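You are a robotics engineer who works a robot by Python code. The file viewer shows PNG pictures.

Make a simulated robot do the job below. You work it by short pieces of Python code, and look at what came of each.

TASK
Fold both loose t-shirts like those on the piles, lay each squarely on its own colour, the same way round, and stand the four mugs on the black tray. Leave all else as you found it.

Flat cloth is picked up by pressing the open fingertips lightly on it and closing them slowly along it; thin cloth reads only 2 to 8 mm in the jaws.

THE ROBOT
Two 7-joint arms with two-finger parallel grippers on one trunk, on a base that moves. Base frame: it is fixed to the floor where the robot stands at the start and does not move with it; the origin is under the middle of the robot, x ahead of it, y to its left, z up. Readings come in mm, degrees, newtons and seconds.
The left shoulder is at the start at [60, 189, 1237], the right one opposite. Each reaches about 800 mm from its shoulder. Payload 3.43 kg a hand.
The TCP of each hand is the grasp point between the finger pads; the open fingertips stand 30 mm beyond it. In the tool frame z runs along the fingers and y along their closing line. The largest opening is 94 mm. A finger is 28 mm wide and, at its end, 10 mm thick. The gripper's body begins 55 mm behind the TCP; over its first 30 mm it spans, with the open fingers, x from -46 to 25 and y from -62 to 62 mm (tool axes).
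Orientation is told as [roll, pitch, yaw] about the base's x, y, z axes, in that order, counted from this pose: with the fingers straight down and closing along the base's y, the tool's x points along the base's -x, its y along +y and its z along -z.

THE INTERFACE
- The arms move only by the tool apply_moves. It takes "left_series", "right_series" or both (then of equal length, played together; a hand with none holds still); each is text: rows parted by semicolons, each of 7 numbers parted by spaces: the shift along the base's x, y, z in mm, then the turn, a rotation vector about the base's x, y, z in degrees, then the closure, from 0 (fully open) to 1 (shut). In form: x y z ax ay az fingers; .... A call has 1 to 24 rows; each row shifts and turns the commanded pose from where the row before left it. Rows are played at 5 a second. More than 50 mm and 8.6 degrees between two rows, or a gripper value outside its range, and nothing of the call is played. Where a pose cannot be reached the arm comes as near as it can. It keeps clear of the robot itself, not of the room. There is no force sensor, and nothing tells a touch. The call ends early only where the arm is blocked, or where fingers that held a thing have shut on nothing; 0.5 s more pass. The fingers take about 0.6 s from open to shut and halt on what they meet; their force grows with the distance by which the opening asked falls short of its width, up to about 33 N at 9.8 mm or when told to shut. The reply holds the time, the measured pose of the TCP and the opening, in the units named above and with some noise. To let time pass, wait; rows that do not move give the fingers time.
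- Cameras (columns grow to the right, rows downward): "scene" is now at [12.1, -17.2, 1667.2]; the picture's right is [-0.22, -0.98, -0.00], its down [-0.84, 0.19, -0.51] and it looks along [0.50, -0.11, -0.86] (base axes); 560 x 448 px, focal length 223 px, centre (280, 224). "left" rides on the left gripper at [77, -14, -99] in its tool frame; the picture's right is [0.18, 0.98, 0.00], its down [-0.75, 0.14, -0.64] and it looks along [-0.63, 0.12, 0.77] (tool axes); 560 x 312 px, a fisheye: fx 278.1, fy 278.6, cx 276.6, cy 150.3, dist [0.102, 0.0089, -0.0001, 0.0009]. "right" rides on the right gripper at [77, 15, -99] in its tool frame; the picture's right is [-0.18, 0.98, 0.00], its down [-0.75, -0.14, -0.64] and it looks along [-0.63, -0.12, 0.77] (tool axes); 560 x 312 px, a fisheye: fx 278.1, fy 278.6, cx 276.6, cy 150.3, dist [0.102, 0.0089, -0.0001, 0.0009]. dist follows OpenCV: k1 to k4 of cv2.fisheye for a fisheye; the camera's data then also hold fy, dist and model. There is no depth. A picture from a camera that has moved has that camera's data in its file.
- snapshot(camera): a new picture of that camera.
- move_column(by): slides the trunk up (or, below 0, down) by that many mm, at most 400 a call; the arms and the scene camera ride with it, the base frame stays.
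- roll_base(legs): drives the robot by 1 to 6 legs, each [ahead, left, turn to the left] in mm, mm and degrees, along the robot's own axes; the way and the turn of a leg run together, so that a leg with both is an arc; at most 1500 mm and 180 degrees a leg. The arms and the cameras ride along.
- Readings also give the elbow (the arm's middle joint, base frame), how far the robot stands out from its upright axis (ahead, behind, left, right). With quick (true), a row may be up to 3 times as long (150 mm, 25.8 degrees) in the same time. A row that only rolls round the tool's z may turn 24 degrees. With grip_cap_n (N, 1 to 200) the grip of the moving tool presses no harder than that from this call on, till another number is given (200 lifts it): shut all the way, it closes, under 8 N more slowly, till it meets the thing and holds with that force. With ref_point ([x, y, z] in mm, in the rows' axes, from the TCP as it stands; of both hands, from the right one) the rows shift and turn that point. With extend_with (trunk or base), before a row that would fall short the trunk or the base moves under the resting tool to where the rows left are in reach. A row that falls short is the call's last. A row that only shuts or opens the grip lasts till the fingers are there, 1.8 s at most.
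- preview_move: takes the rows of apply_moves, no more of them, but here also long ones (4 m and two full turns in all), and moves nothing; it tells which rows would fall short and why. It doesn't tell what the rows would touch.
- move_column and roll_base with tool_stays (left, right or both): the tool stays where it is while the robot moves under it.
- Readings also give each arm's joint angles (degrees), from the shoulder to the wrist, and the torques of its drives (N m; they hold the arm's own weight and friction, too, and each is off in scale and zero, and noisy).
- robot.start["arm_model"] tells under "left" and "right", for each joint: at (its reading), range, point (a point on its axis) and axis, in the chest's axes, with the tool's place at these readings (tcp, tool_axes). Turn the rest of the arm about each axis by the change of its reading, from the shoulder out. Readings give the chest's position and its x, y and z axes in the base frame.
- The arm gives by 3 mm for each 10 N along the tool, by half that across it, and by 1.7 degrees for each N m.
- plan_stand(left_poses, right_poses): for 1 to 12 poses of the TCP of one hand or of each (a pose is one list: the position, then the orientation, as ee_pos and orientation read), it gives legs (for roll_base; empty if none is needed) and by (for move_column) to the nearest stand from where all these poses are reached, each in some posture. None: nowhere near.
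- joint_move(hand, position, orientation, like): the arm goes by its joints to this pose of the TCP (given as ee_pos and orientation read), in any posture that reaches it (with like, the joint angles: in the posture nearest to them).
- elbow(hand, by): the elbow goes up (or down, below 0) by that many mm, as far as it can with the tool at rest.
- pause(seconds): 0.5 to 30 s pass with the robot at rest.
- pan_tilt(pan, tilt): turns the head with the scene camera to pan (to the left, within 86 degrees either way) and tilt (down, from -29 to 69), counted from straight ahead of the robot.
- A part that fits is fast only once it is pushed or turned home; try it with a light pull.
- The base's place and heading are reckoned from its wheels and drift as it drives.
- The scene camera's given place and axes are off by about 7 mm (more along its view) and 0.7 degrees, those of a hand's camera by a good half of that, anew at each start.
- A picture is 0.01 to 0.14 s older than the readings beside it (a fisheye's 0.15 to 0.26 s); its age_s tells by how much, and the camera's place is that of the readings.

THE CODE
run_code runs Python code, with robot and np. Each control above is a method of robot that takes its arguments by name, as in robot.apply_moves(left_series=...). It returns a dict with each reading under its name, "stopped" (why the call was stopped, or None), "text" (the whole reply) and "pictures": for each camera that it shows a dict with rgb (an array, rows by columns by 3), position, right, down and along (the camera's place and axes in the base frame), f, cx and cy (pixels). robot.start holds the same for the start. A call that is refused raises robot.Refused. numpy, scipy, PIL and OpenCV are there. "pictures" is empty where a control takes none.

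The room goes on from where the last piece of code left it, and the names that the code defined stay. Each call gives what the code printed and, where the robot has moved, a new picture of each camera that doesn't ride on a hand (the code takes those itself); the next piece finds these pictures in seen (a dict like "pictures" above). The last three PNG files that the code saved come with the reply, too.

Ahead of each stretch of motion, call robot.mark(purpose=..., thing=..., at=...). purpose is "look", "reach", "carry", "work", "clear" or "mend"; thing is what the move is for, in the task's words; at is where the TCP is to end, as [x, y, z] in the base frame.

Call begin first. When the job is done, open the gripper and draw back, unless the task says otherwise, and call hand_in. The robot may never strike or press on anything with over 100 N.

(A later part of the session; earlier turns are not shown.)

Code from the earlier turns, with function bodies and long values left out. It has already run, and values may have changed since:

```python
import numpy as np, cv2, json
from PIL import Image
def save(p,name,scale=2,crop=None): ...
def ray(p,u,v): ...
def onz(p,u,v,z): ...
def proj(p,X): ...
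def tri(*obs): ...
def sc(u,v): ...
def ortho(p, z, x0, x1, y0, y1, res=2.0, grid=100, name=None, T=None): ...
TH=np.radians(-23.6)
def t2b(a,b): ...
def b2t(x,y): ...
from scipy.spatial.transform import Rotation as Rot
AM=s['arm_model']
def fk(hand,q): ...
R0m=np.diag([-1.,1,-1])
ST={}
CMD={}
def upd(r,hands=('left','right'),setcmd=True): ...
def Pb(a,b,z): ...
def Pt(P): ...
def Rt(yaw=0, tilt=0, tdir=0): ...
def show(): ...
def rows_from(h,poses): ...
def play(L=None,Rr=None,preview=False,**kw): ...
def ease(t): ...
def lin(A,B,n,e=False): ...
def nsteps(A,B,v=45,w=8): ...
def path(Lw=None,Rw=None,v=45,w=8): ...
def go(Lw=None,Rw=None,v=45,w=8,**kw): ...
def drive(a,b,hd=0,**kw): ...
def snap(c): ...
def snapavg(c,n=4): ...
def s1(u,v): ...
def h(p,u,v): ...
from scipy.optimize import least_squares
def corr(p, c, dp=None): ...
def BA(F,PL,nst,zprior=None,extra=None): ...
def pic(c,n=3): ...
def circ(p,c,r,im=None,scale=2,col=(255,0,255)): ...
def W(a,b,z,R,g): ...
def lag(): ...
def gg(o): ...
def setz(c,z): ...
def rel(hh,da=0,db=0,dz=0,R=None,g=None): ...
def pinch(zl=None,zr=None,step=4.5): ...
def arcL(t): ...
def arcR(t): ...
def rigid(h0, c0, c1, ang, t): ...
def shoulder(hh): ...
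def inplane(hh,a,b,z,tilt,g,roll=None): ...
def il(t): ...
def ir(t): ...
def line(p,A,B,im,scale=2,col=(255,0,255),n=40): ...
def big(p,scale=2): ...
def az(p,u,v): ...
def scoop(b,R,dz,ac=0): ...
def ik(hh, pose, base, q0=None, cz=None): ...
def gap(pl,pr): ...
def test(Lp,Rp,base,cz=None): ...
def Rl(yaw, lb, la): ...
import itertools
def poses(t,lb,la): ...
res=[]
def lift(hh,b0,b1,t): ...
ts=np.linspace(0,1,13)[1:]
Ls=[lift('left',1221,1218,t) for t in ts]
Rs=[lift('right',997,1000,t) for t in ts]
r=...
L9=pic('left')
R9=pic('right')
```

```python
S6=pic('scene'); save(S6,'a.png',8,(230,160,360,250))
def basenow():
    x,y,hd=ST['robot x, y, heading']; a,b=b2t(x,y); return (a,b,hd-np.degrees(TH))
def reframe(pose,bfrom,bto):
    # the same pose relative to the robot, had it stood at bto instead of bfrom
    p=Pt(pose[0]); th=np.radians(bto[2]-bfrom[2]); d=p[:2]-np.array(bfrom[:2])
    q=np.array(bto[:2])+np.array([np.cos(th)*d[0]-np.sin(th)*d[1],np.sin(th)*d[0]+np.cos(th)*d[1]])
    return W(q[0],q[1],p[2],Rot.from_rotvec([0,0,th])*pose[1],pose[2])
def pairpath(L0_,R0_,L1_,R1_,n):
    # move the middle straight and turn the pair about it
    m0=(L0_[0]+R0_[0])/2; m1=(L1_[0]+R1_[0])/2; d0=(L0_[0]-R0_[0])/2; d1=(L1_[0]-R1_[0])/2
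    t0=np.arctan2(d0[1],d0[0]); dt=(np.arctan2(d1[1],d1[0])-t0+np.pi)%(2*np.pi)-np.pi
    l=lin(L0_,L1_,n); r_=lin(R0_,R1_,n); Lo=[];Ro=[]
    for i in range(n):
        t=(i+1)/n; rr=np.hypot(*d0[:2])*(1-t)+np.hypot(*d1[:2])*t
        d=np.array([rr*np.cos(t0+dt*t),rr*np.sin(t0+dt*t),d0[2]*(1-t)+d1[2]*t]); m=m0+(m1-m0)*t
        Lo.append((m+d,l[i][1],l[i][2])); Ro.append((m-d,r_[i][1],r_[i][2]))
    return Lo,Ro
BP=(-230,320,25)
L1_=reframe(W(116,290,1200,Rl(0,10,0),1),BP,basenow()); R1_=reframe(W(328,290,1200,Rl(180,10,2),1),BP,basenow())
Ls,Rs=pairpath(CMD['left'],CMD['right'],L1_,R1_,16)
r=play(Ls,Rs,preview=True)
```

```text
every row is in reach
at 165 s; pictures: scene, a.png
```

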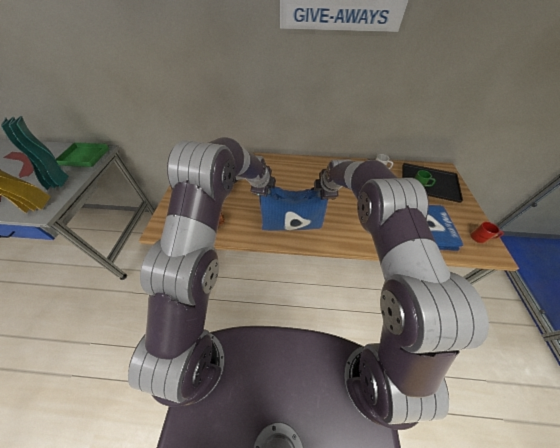

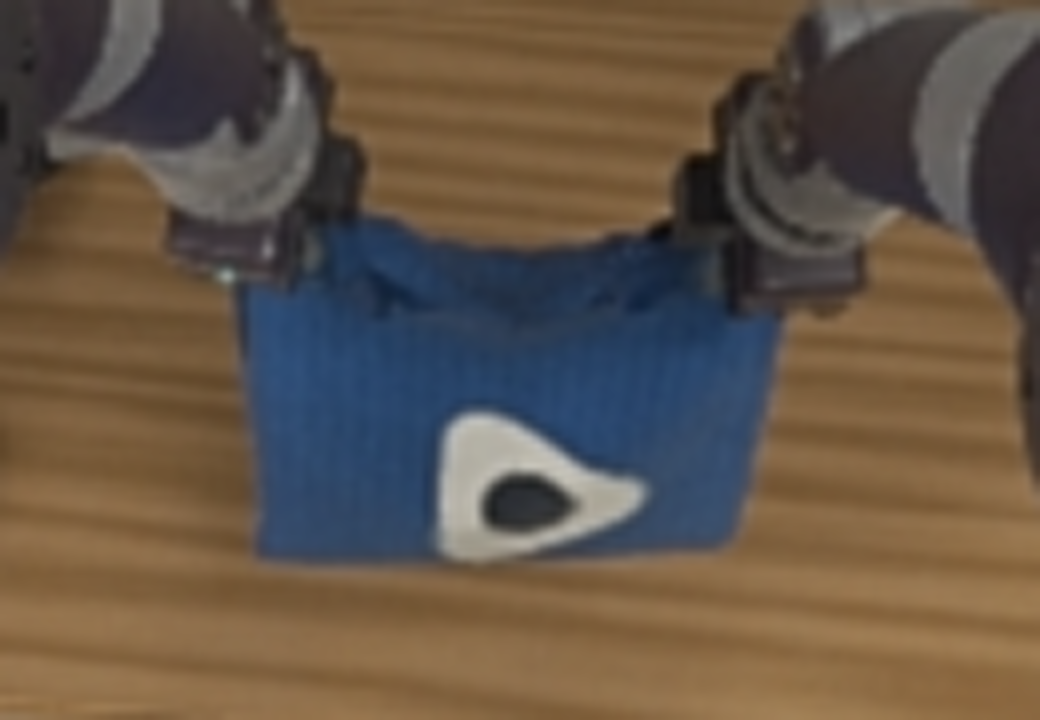

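```python
play(Ls,Rs); drive(*BP); show()
L9=pic('left'); R9=pic('right'); save(R9,'r.png'); save(L9,'l.png')
S6=pic('scene')
ims=[ortho(p,z,0,450,100,700,1.0,50,T=t2b) for p,z in ((L9,831),(R9,834))]
Image.fromarray(np.hstack(ims)).save('o.png')
```

```text
left tab [ 120.2  285.6 1201.7] [-10.2   0.2   0.2] open 9.6 q [-52.7, 29.8, 8.4, 98.8, 14.4, 39.2, 16.5]
right tab [ 331.8  288.3 1201.7] [   9.9    2.1 -179.2] open 11.8 q [5.0, 21.3, 32.5, 75.9, -12.8, 52.3, -152.1]
base tab [-223.6  313.1] 25.8 chest z 1337.4 t 174.4 stopped None out [590.0, 260.0, 280.0, 310.0]
at 175 s; pictures: scene, r.png, l.png, o.png
```

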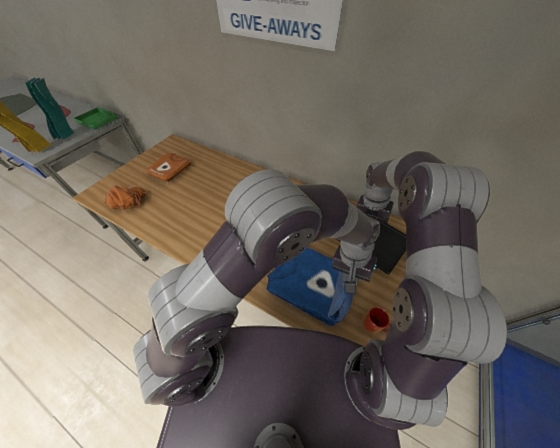

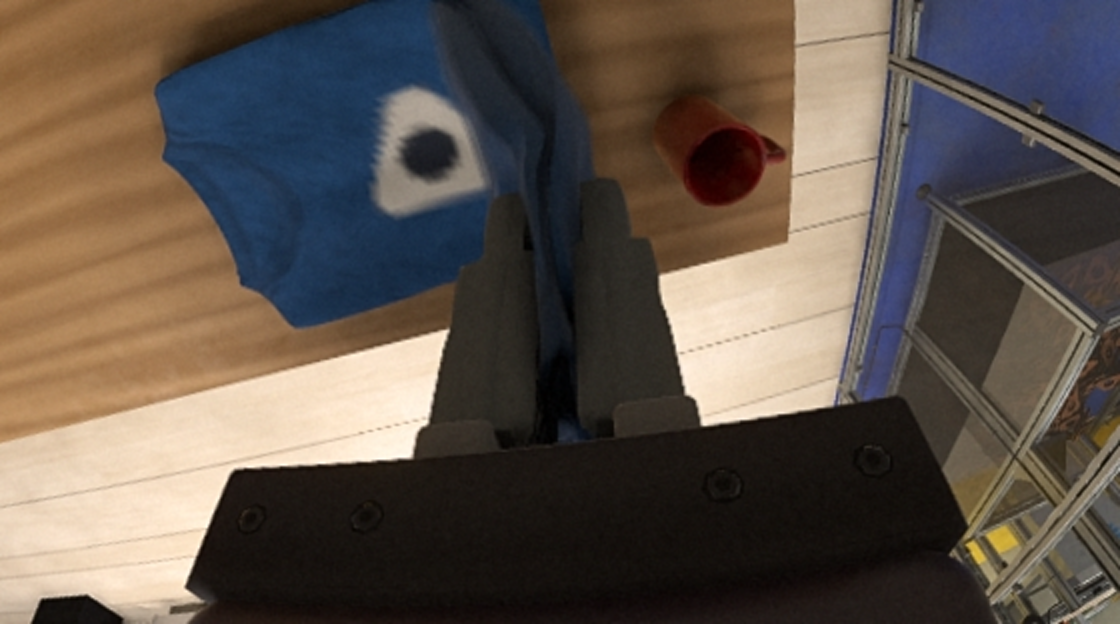

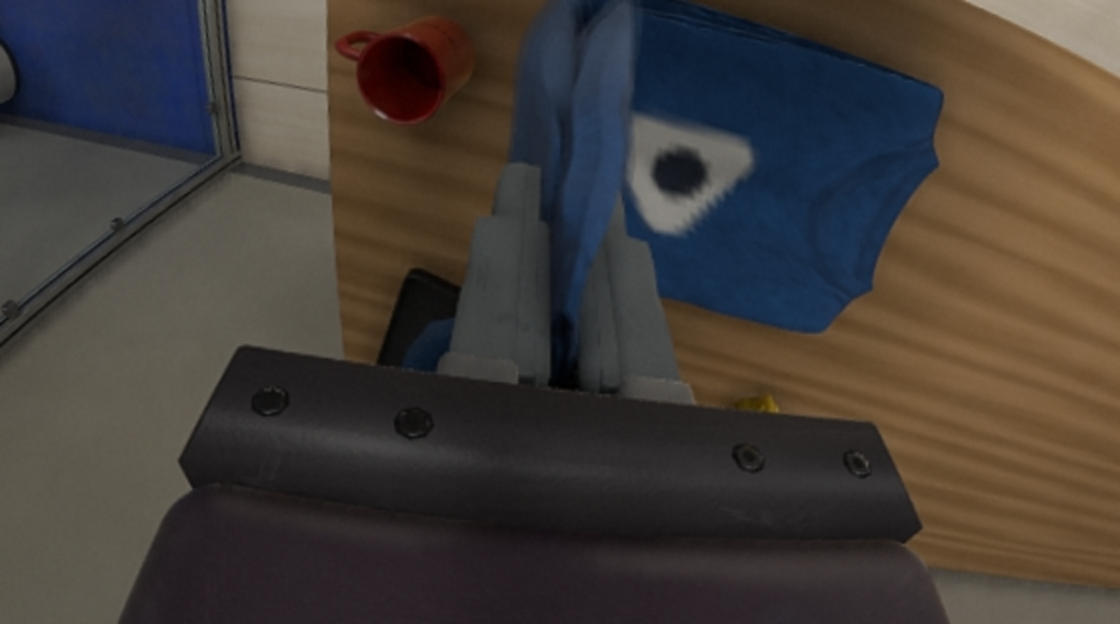

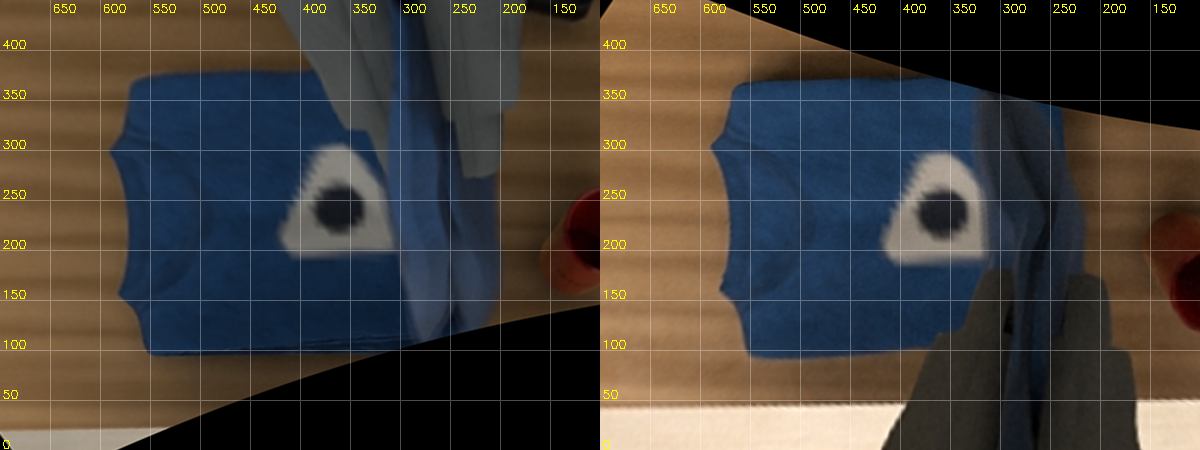

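```python
X,e=tri(h(L9,680,172),h(R9,430,153)); print(Pt(X),e)
def tipW(a,b,z,R,g):
    ax=R.apply([0,0,-1.]); return (Pb(a,b,z)-30*ax,R,g)
def laypose(b,hgt,lb,la,g=1):
    return tipW(129,b,831+hgt,Rl(0,lb,0),g),tipW(341,b,834+hgt,Rl(180,lb,la),g)
wp=[laypose(234,290,10,2),laypose(234,272,10,2),laypose(300,218,13,4),laypose(400,125,18,10),laypose(492,36,22,16)]
Lw=[w[0] for w in wp];Rw=[w[1] for w in wp]
r=go(Lw,Rw,v=[30,15,24,24,24],preview=True)
print(len(path(Lw,Rw,v=[30,15,24,24,24])[0]))
```

```text
[238.27027744 358.58210342 836.1       ] [2.3, 2.3]
right hand would fall short: row 21 (row 21: joint 6 at its end (1 is at the shoulder); short by 23.0 mm and 1.0 degrees; no clear posture reaches the last pose from here; it does with the base 200.0 mm ahead and 0.0 to the left; with extend_with the robot looks for a place from which the rows are in reach)
21
at 175 s; pictures: scene
```

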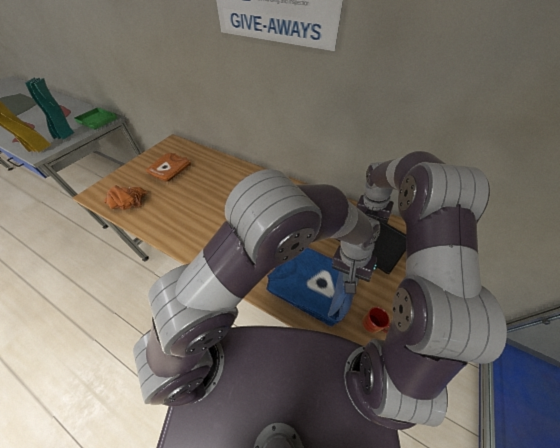

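```python
go(Lw[:4],Rw[:4],v=[30,15,24,24]); show()
L9=pic('left'); R9=pic('right'); save(R9,'r.png'); save(L9,'l.png')
S6=pic('scene')
ims=[ortho(p,z,0,450,100,700,1.0,50,T=t2b) for p,z in ((L9,845),(R9,848))]
Image.fromarray(np.hstack(ims)).save('o.png')
```

```text
left tab [128.9 411.6 983.6] [-18.   -0.2  -0.2] open 9.6 q [-31.3, 45.8, 37.6, 81.6, 55.5, 21.9, -47.6]
right tab [334.2 409.5 986.9] [  18.4    9.5 -177. ] open 11.8 q [-12.5, 60.6, 32.4, 49.3, -29.7, 44.8, -121.0]
base tab [-223.6  313.1] 25.8 chest z 1337.3 t 179.4 stopped None out [630.0, 260.0, 280.0, 270.0]
at 182 s; pictures: scene, r.png, l.png, o.png
```

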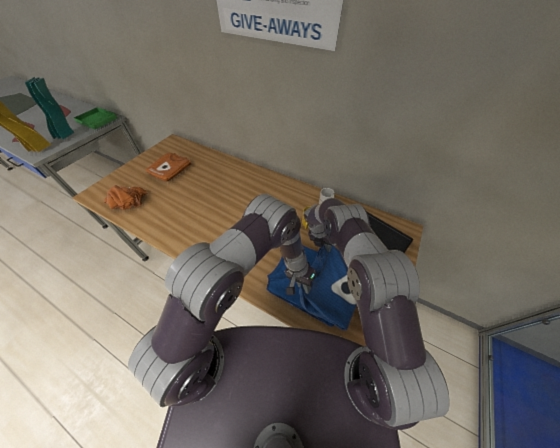

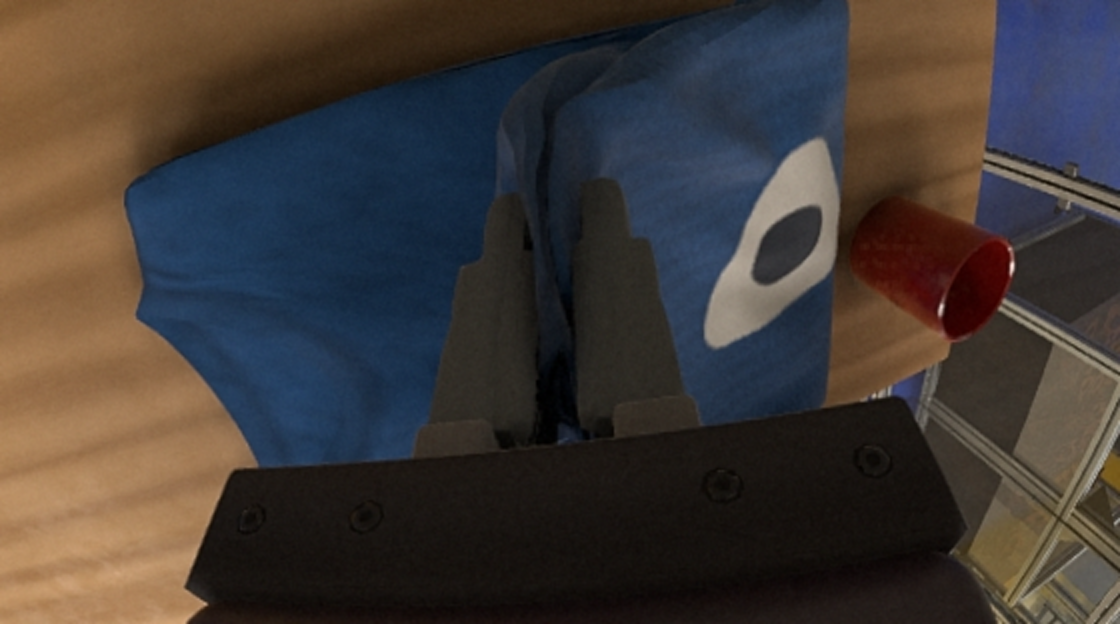

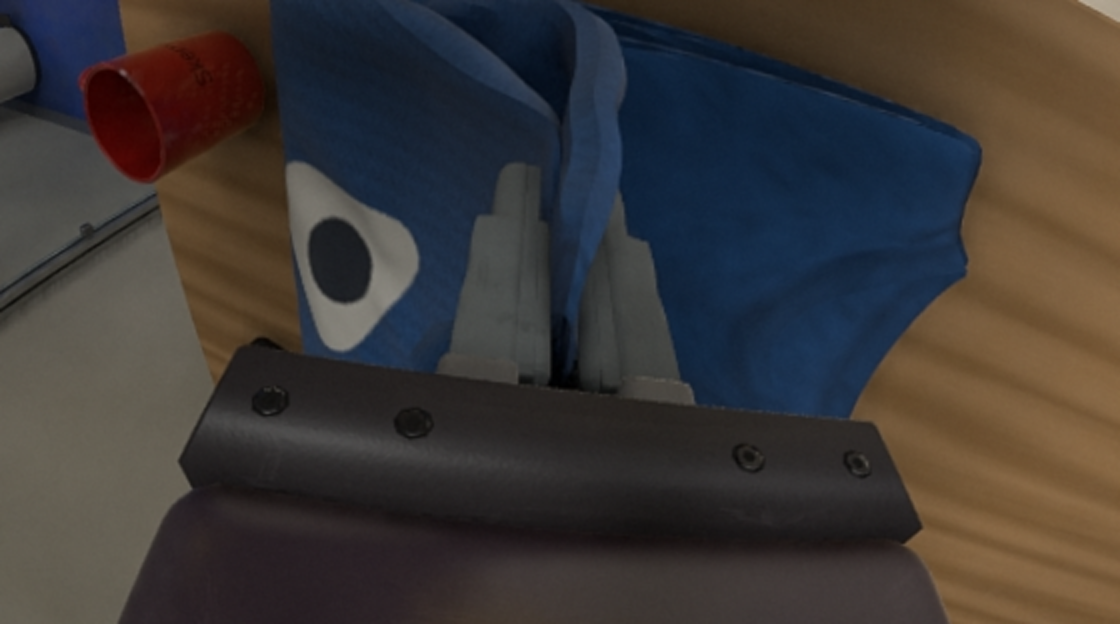

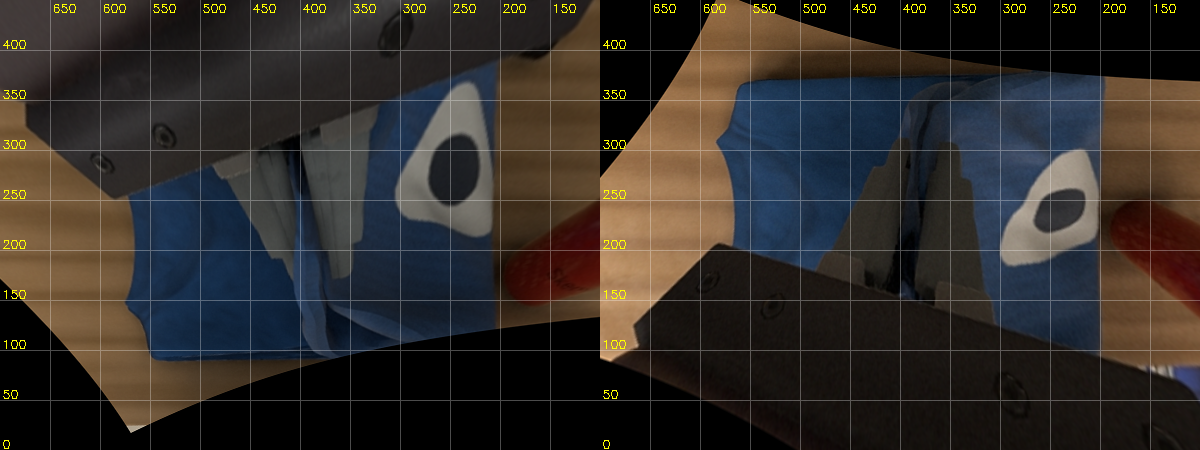

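```python
for nm,o in {'dot':[h(L9,340,259),h(R9,787,245)],'top tip':[h(L9,418,260),h(R9,708,342)],'far tip':[h(L9,340,351),h(R9,820,138)]}.items():
    X,e=tri(*o); print(nm,Pt(X).round(1),e)
save(S6,'a.png',8,(255,235,375,335))
ortho(S6,850,0,450,100,700,0.8,50,'o.png',T=t2b);
```

```text
dot [255.  262.2 869.9] [3.6, 3.6]
top tip [222.1 321.4 884.2] [3.8, 3.8]
far tip [317.2 263.6 888. ] [9.0, 9.0]
at 182 s; pictures: a.png, o.png
```

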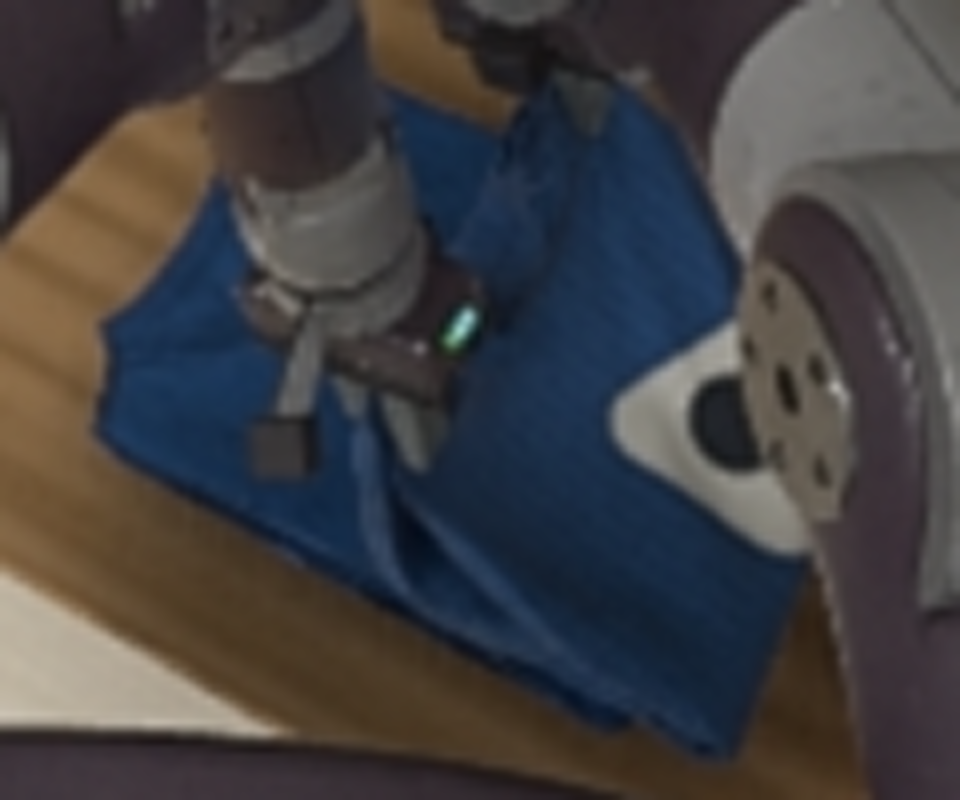

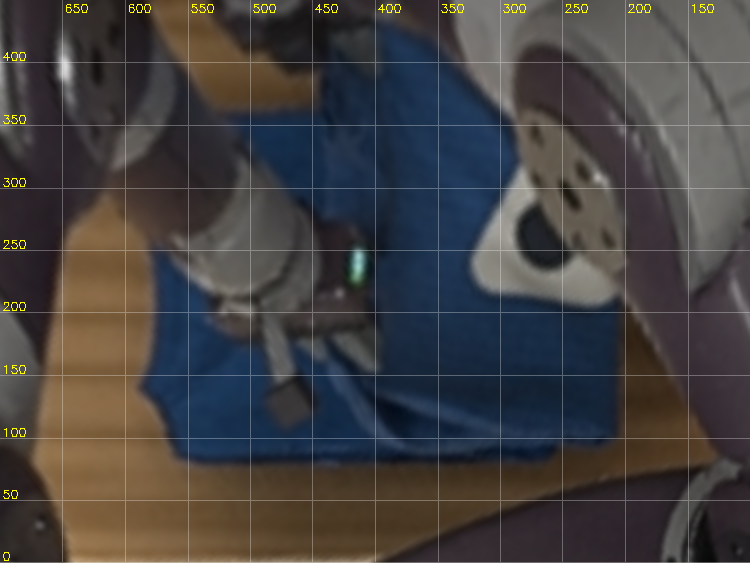

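```python
r=drive(-195,440,22,tool_stays='both'); show(); print(r['text'][-300:] if r['stopped'] else '')
wp=[laypose(450,82,20,10),laypose(492,36,24,10)]
ex=[laypose(600,24,15,16,gg(50))]
Lw=[w[0] for w in wp];Rw=[w[1] for w in wp]
r=go(Lw+[ex[0][0]],Rw+[ex[0][1]],v=20,preview=True)
if 'every row' in r['text']: go(Lw,Rw,v=20); show()
L9=pic('left'); R9=pic('right'); save(R9,'r.png'); save(L9,'l.png')
S6=pic('scene'); ortho(S6,850,0,450,100,700,0.8,50,'o.png',T=t2b);
```

```text
left tab [128.3 412.2 984.5] [-18.   -0.1  -0.5] open 9.6 q [-48.1, 43.6, 41.0, 80.5, 68.5, 17.2, -40.2]
right tab [334.2 409.9 987.4] [  18.1    9.6 -177.1] open 11.8 q [-4.7, 43.5, 47.9, 64.8, -44.5, 29.9, -115.0]
base tab [-195.   448.1] 21.5 chest z 1337.4 t 185.0 stopped None out [570.0, 260.0, 280.0, 260.0]

every row is in reach
left tab [129.1 504.  894.8] [-24.    0.2  -0.1] open 9.8 q [-30.9, 52.5, 59.0, 58.8, 77.3, 24.3, -65.9]
right tab [335.8 503.8 897. ] [  24.4    9.3 -175.8] open 11.8 q [-17.2, 77.3, 29.9, 40.4, -36.4, 45.7, -114.6]
base tab [-195.1  448. ] 21.5 chest z 1337.4 t 187.4 stopped None out [600.0, 260.0, 280.0, 270.0]
at 188 s; pictures: scene, r.png, l.png, o.png
```

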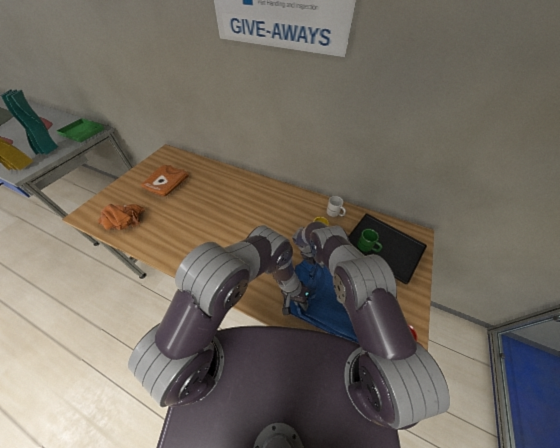

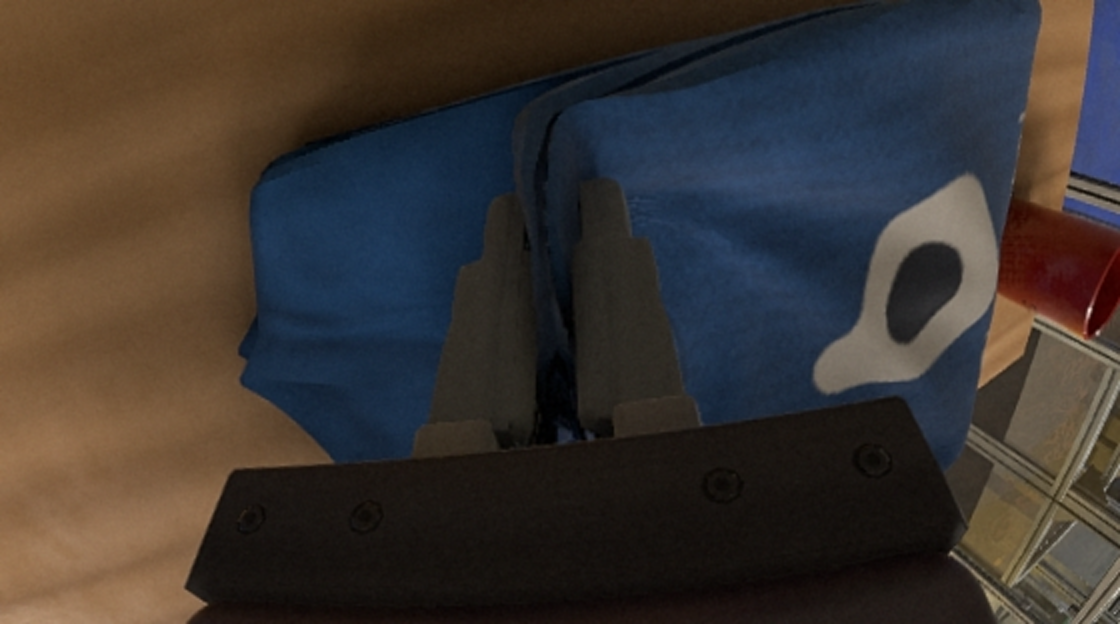

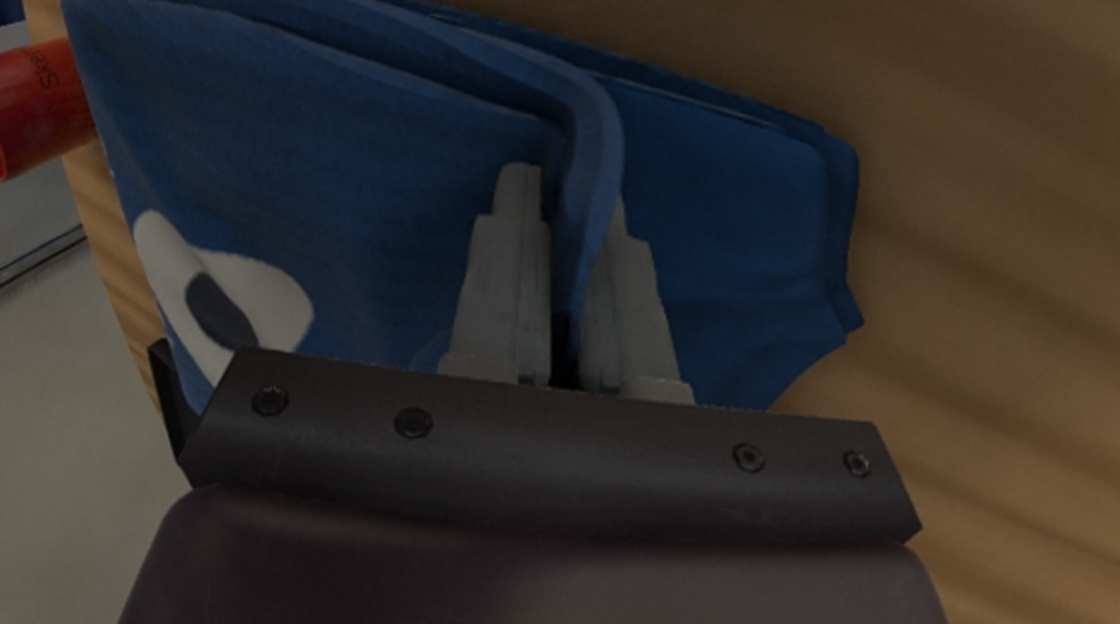

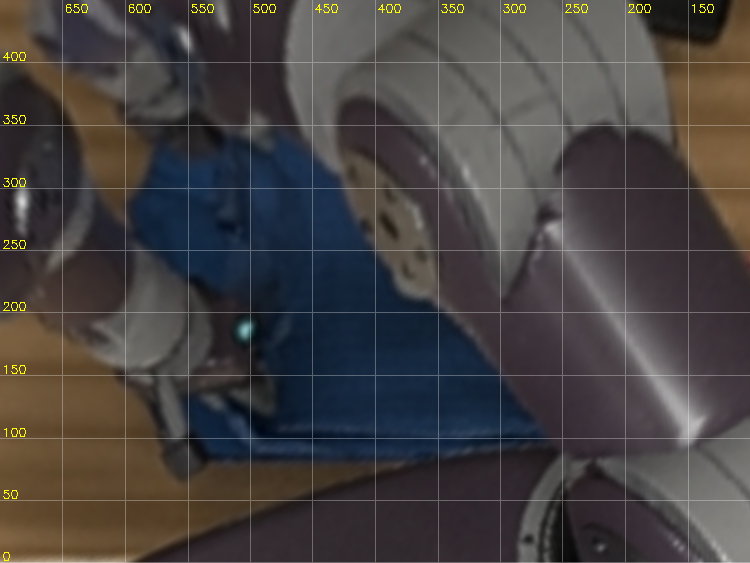

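```python
for nm,o in {'dot':[h(L9,222,316),h(R9,923,291)],'top tip':[h(L9,314,311),h(R9,815,382)],'low tip':[h(L9,138,218),h(R9,985,345)]}.items():
    X,e=tri(*o); print(nm,Pt(X).round(1),e)
for z in(845,855,865): print(z,Pt(onz(*h(R9,1040,15),z)).round(),Pt(onz(*h(R9,955,460),z)).round(),Pt(onz(*h(L9,68,30),z)).round(),Pt(onz(*h(L9,185,400),z)).round())
print('pile neck',Pt(tri(h(L9,846,341),h(R9,243,380))[0]))
ims=[ortho(p,z,0,450,100,700,1.0,50,T=t2b) for p,z in ((L9,855),(R9,858))]
Image.fromarray(np.hstack(ims)).save('o.png')
```

```text
dot [255.1 327.5 869.9] [3.5, 3.5]
top tip [225.7 386.7 860.6] [4.2, 4.2]
low tip [210.3 279.9 879.7] [7.0, 7.0]
845 [365. 186. 845.] [ 26. 178. 845.] [138. 188. 845.] [441. 199. 845.]
855 [367. 208. 855.] [ 49. 200. 855.] [132. 211. 855.] [415. 222. 855.]
865 [369. 230. 865.] [ 72. 223. 865.] [126. 235. 865.] [388. 244. 865.]
pile neck [235.39224018 641.92817609 694.5       ]
at 188 s; pictures: o.png
```

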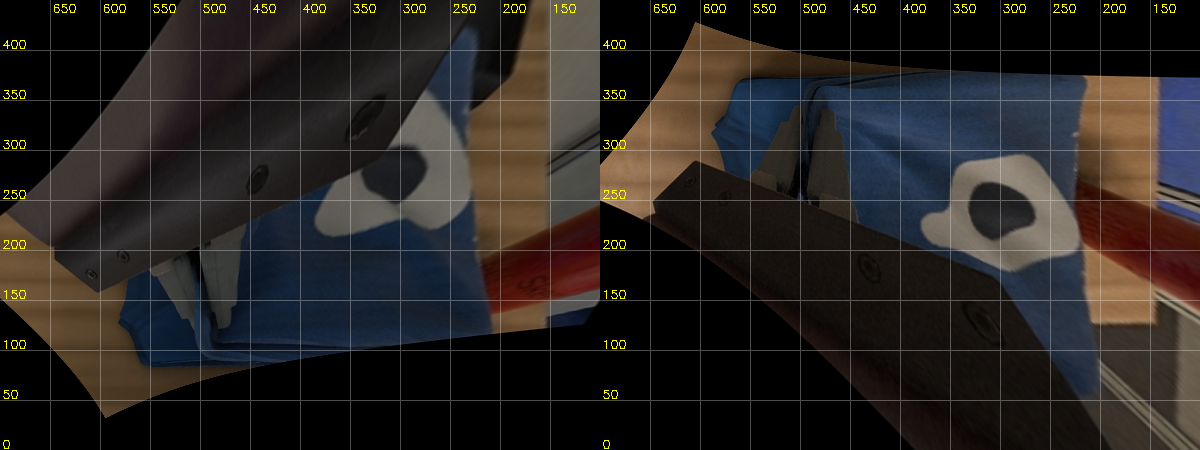

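```python
G50=gg(50)
robot.mark(purpose='clear',thing='folded blue t-shirt',at=list(Pb(335,620,960)))
wp=[laypose(500,31,25,10),laypose(508,33,25,10,G50),laypose(526,34,22,12,G50),laypose(600,27,10,16,G50),laypose(615,110,5,16,G50)]
Lw=[w[0] for w in wp];Rw=[w[1] for w in wp]
r=go(Lw,Rw,v=[10,4,8,15,30],preview=True)
if 'every row' in r['text']: go(Lw,Rw,v=[10,4,8,15,30],grip_cap_n=200); show()
L9=pic('left'); R9=pic('right'); save(R9,'r.png'); save(L9,'l.png')
S6=pic('scene'); ortho(S6,850,0,450,100,700,0.8,50,'o.png',T=t2b);
```

```text
every row is in reach
left tab [128.1 618.  970.2] [-5.1 -0.   0.1] open 50.4 q [-22.8, 45.9, 34.0, 95.3, 47.8, 6.9, -46.1]
right tab [334.  617.8 972.5] [   5.4   15.9 -178.5] open 49.6 q [-23.3, 61.8, 33.1, 47.9, -28.6, 32.4, -112.2]
base tab [-195.1  448. ] 21.5 chest z 1337.4 t 191.7 stopped None out [620.0, 260.0, 280.0, 280.0]
at 192 s; pictures: scene, r.png, l.png, o.png
```

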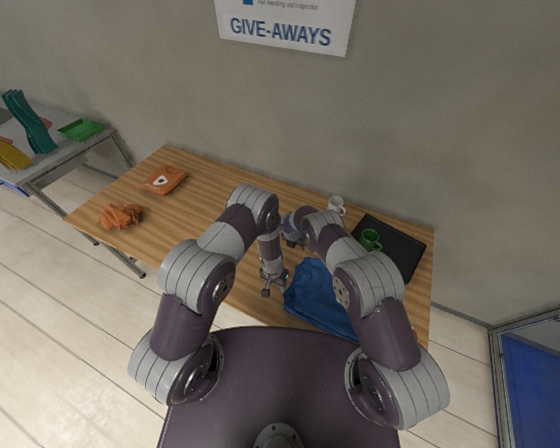

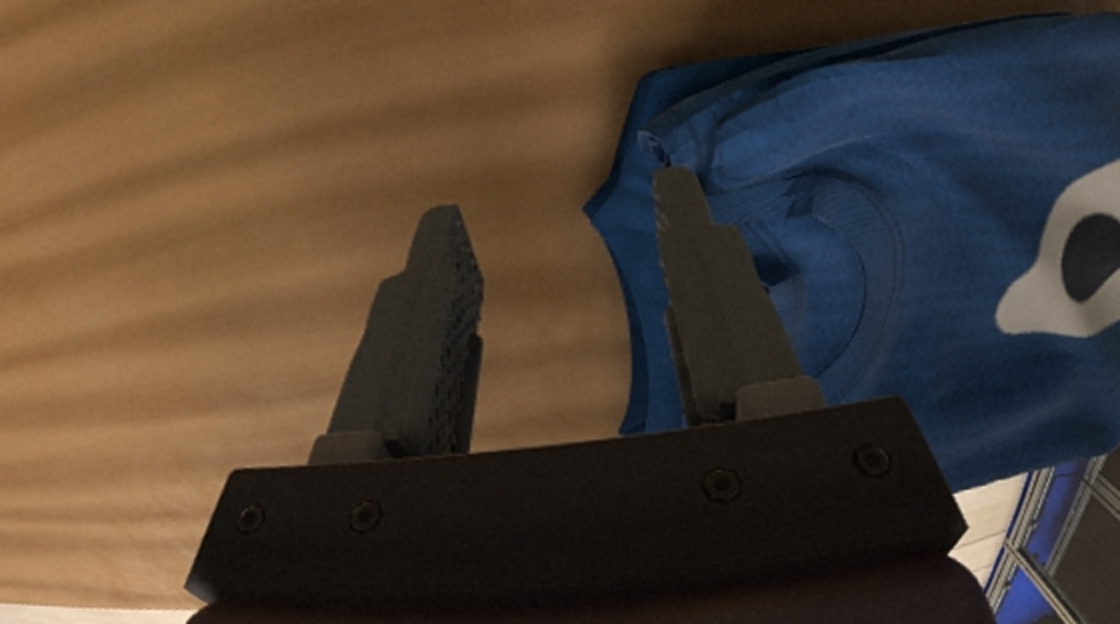

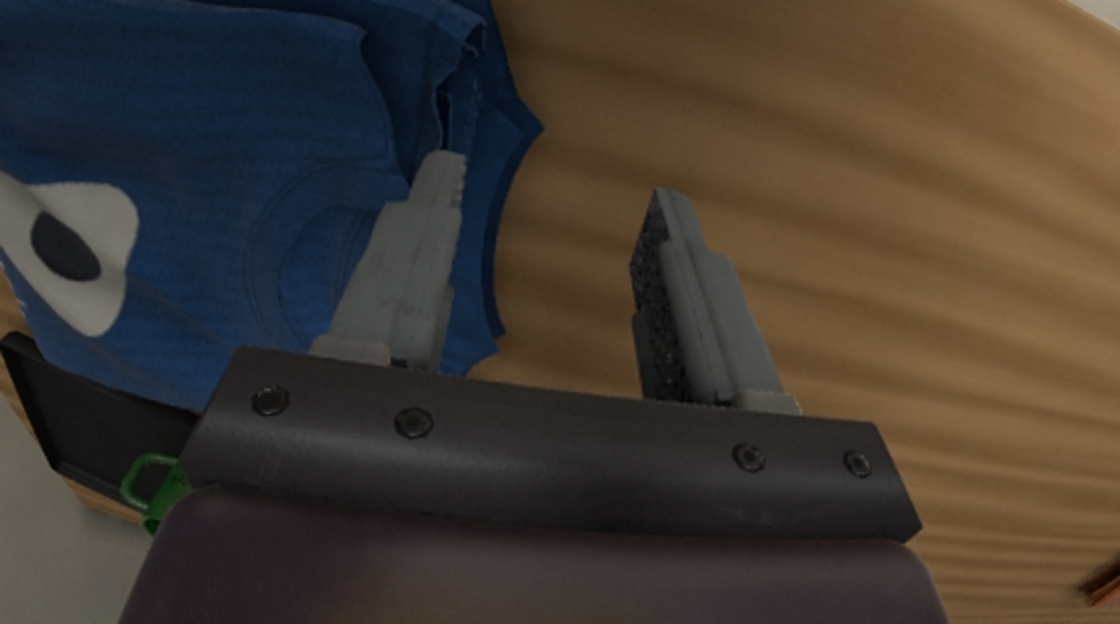

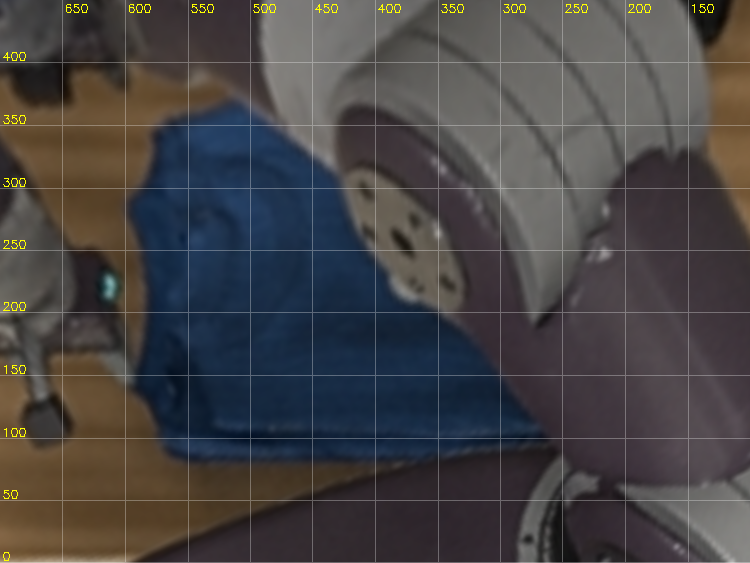

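```python
def Wr(x,y,z,yaw,g,tilt=0,tdir=0,base=None):
    # pose given in the robot's own frame
    return reframe(W(x,y,z,Rt(yaw,tilt,tdir),g),(0,0,0),base or basenow())
go([Wr(340,200,1060,-50,0),Wr(300,400,1090,-60,0)],[Wr(520,-130,1060,120,0),Wr(300,-400,1090,60,0)]); show()
S7=pic('scene',6); ortho(S7,850,0,450,100,700,0.6,50,'o.png',T=t2b);
L9=pic('left'); R9=pic('right'); save(R9,'r.png'); save(S7,'a.png',8,(270,240,410,350))
```

```text
left tab [ -63.3  929.8 1089.4] [  0.   -0.2 -38.6] open 94.1 q [42.1, 33.7, 14.5, 119.8, 1.1, 11.9, -103.2]
right tab [ 232.4  186.  1090.6] [ 0.2  0.  81.3] open 93.6 q [41.0, 10.2, 54.3, 93.6, 0.0, 22.0, -100.8]
base tab [-195.1  448. ] 21.5 chest z 1340.6 t 195.1 stopped None out [360.0, 260.0, 490.0, 480.0]
at 195 s; pictures: scene, o.png, r.png, a.png
```

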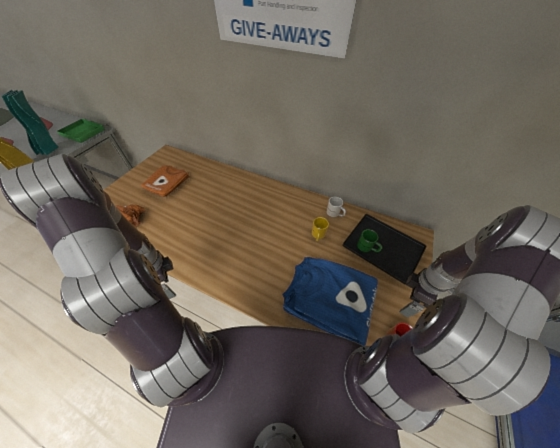

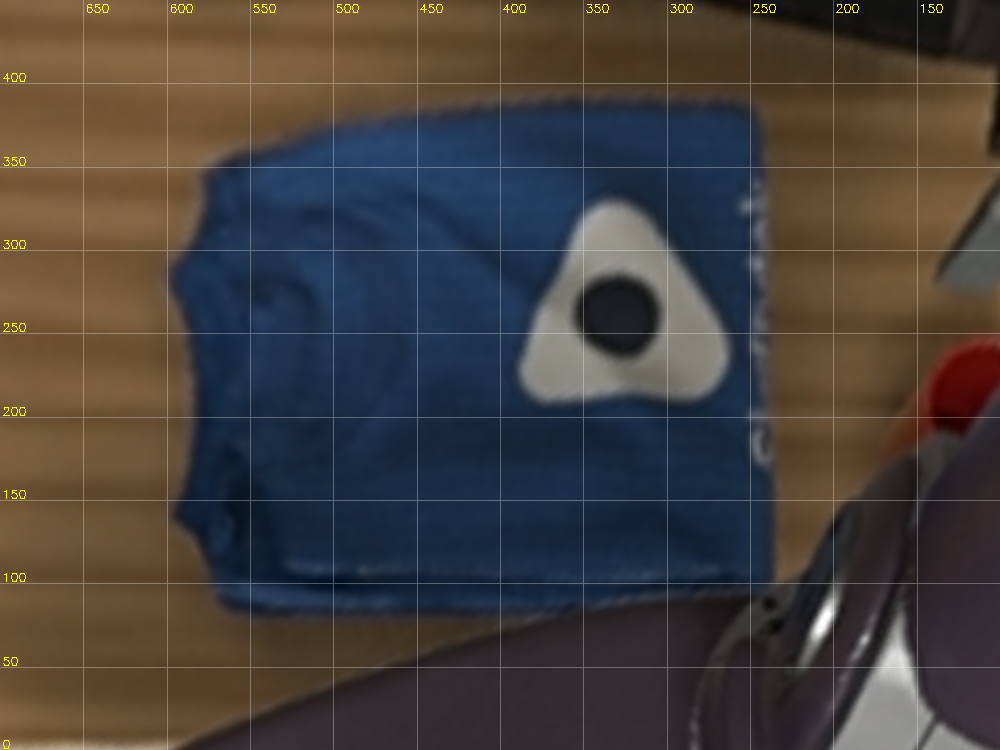

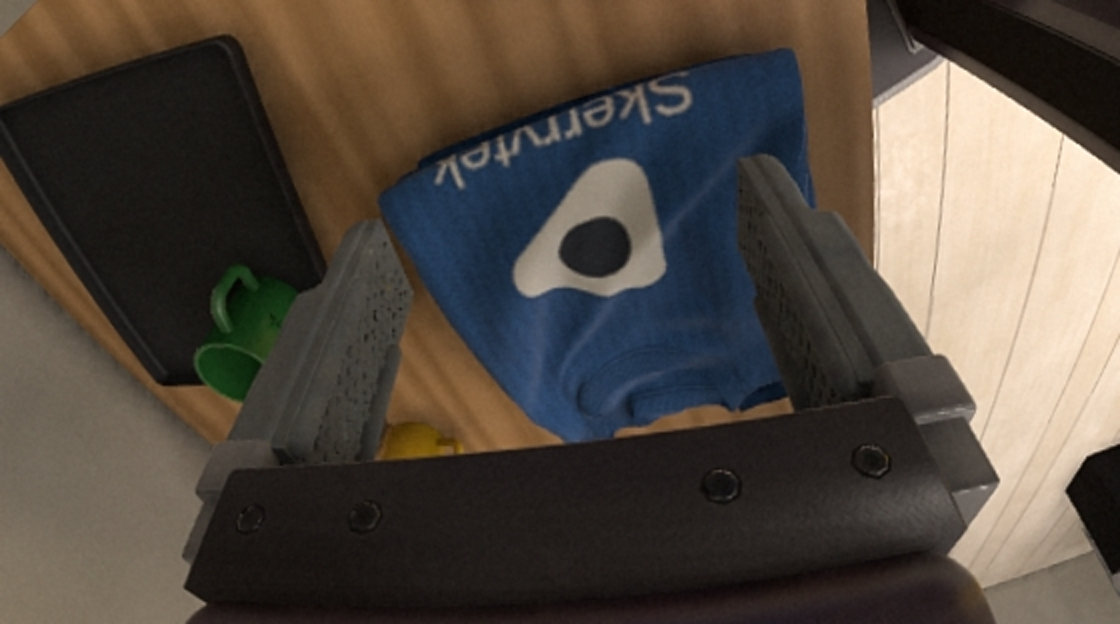

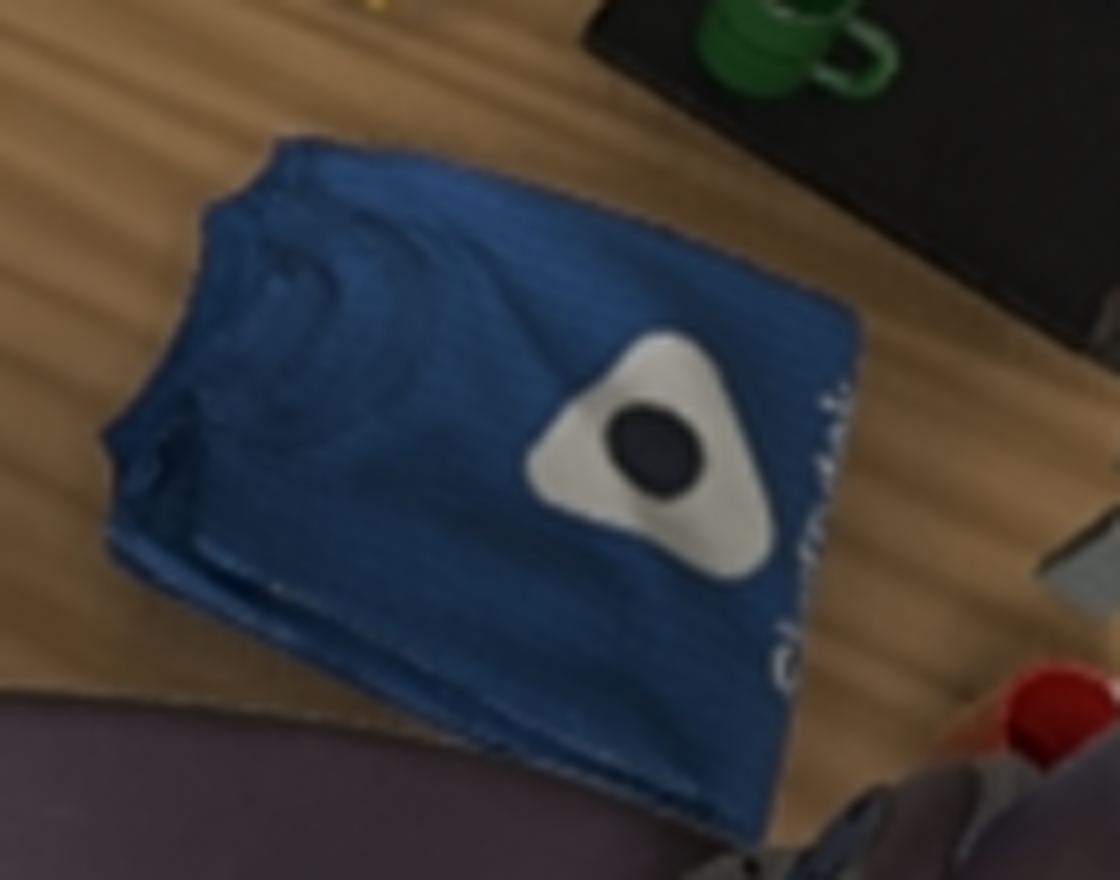

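```python
robot.mark(purpose='reach',thing='crumpled orange t-shirt',at=list(Pb(150,1600,1050)))
drive(-270,1420,0); show()
S8=pic('scene',6); ortho(S8,835,-50,750,1100,1950,0.8,50,'o.png',T=t2b);
L9=pic('left'); R9=pic('right'); save(L9,'l.png')
```

```text
left tab [  27.  1833.5 1090.4] [  0.   -0.1 -60.4] open 94.1 q [42.1, 33.7, 14.5, 119.8, 0.8, 12.0, -102.9]
right tab [  24.9 1032.5 1090.4] [ 0.2  0.1 59.5] open 93.6 q [40.9, 10.2, 54.3, 93.6, -0.3, 22.0, -100.5]
base tab [-276.5 1435.7] -0.1 chest z 1340.6 t 200.4 stopped None out [360.0, 250.0, 490.0, 480.0]
at 200 s; pictures: scene, o.png, l.png
```

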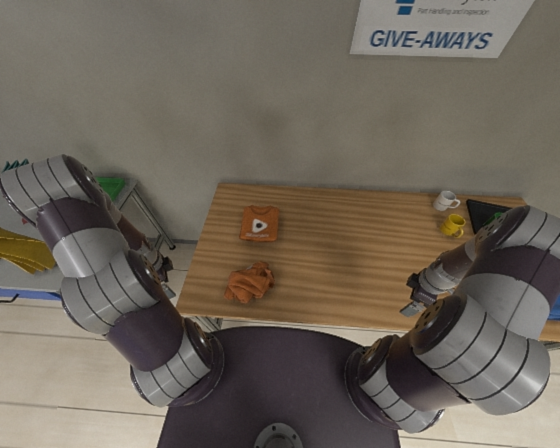

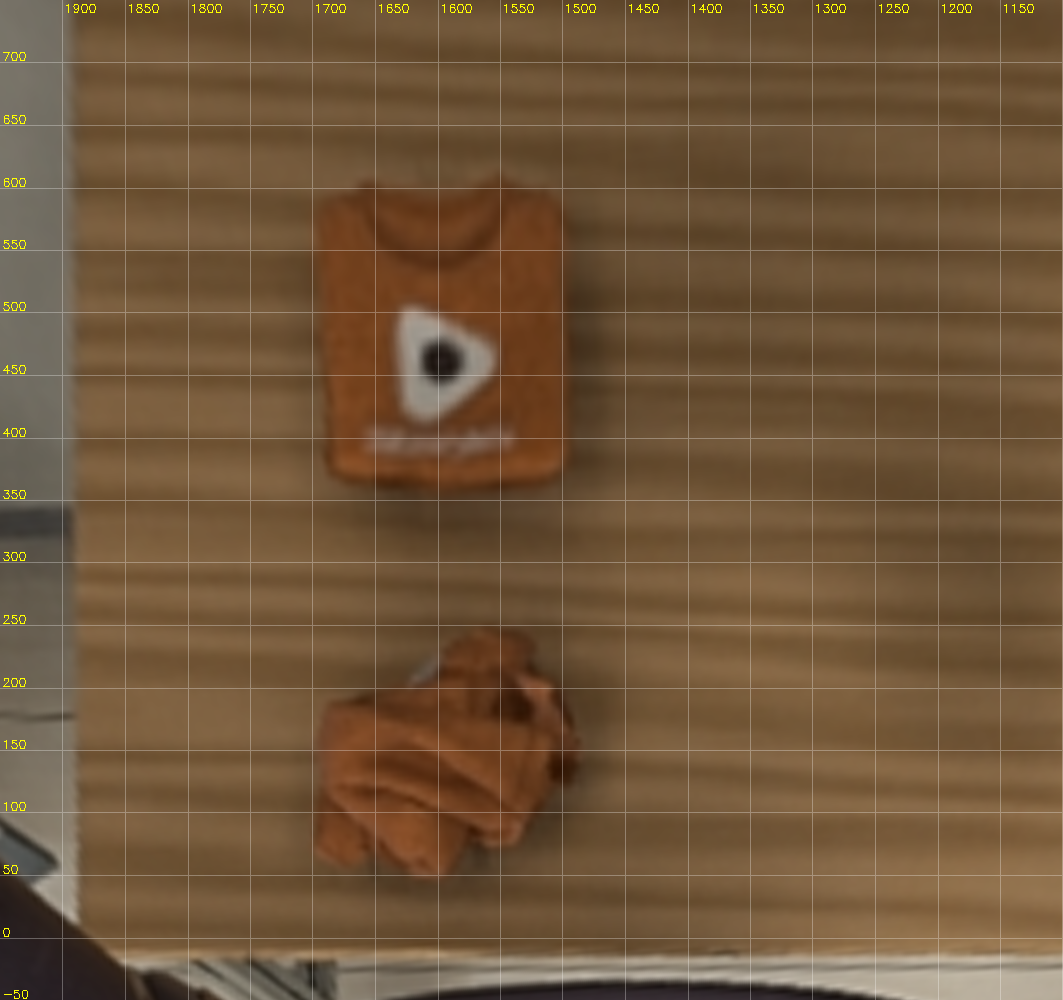

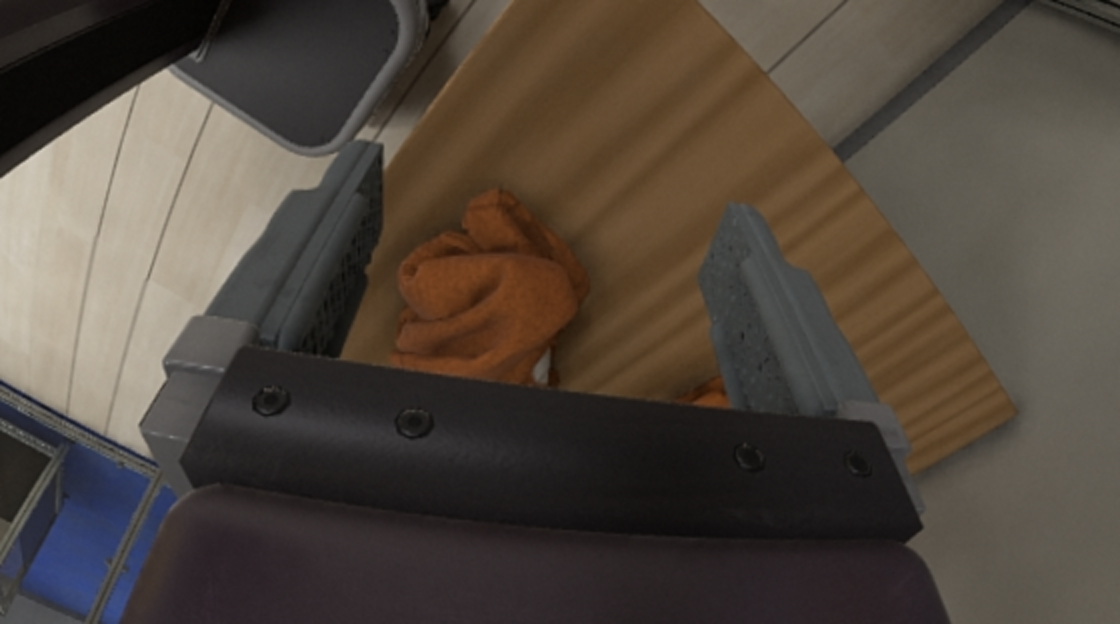

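```python
go(Rw=[W(170,1380,1030,Rt(80),gg(70))]); R10=pic('right')
go(Rw=[W(170,1490,985,Rt(90),gg(70))]); show(); R11=pic('right')
save(R10,'l.png',3,(100,0,460,240)); save(R11,'r.png',3,(100,0,460,240))
```

```text
left tab [  27.  1834.5 1090. ] [  0.   -0.2 -60.4] open 94.1 q [42.1, 33.5, 14.5, 120.1, 0.8, 11.8, -102.9]
right tab [ 170.6 1490.4  984.2] [-0.1  0.2 90.2] open 69.8 q [-33.0, 52.0, 39.0, 56.9, -0.3, 31.9, -57.3]
base tab [-276.6 1435.5] -0.1 chest z 1340.4 t 204.5 stopped None out [500.0, 250.0, 490.0, 280.0]
at 205 s; pictures: scene, l.png, r.png
```

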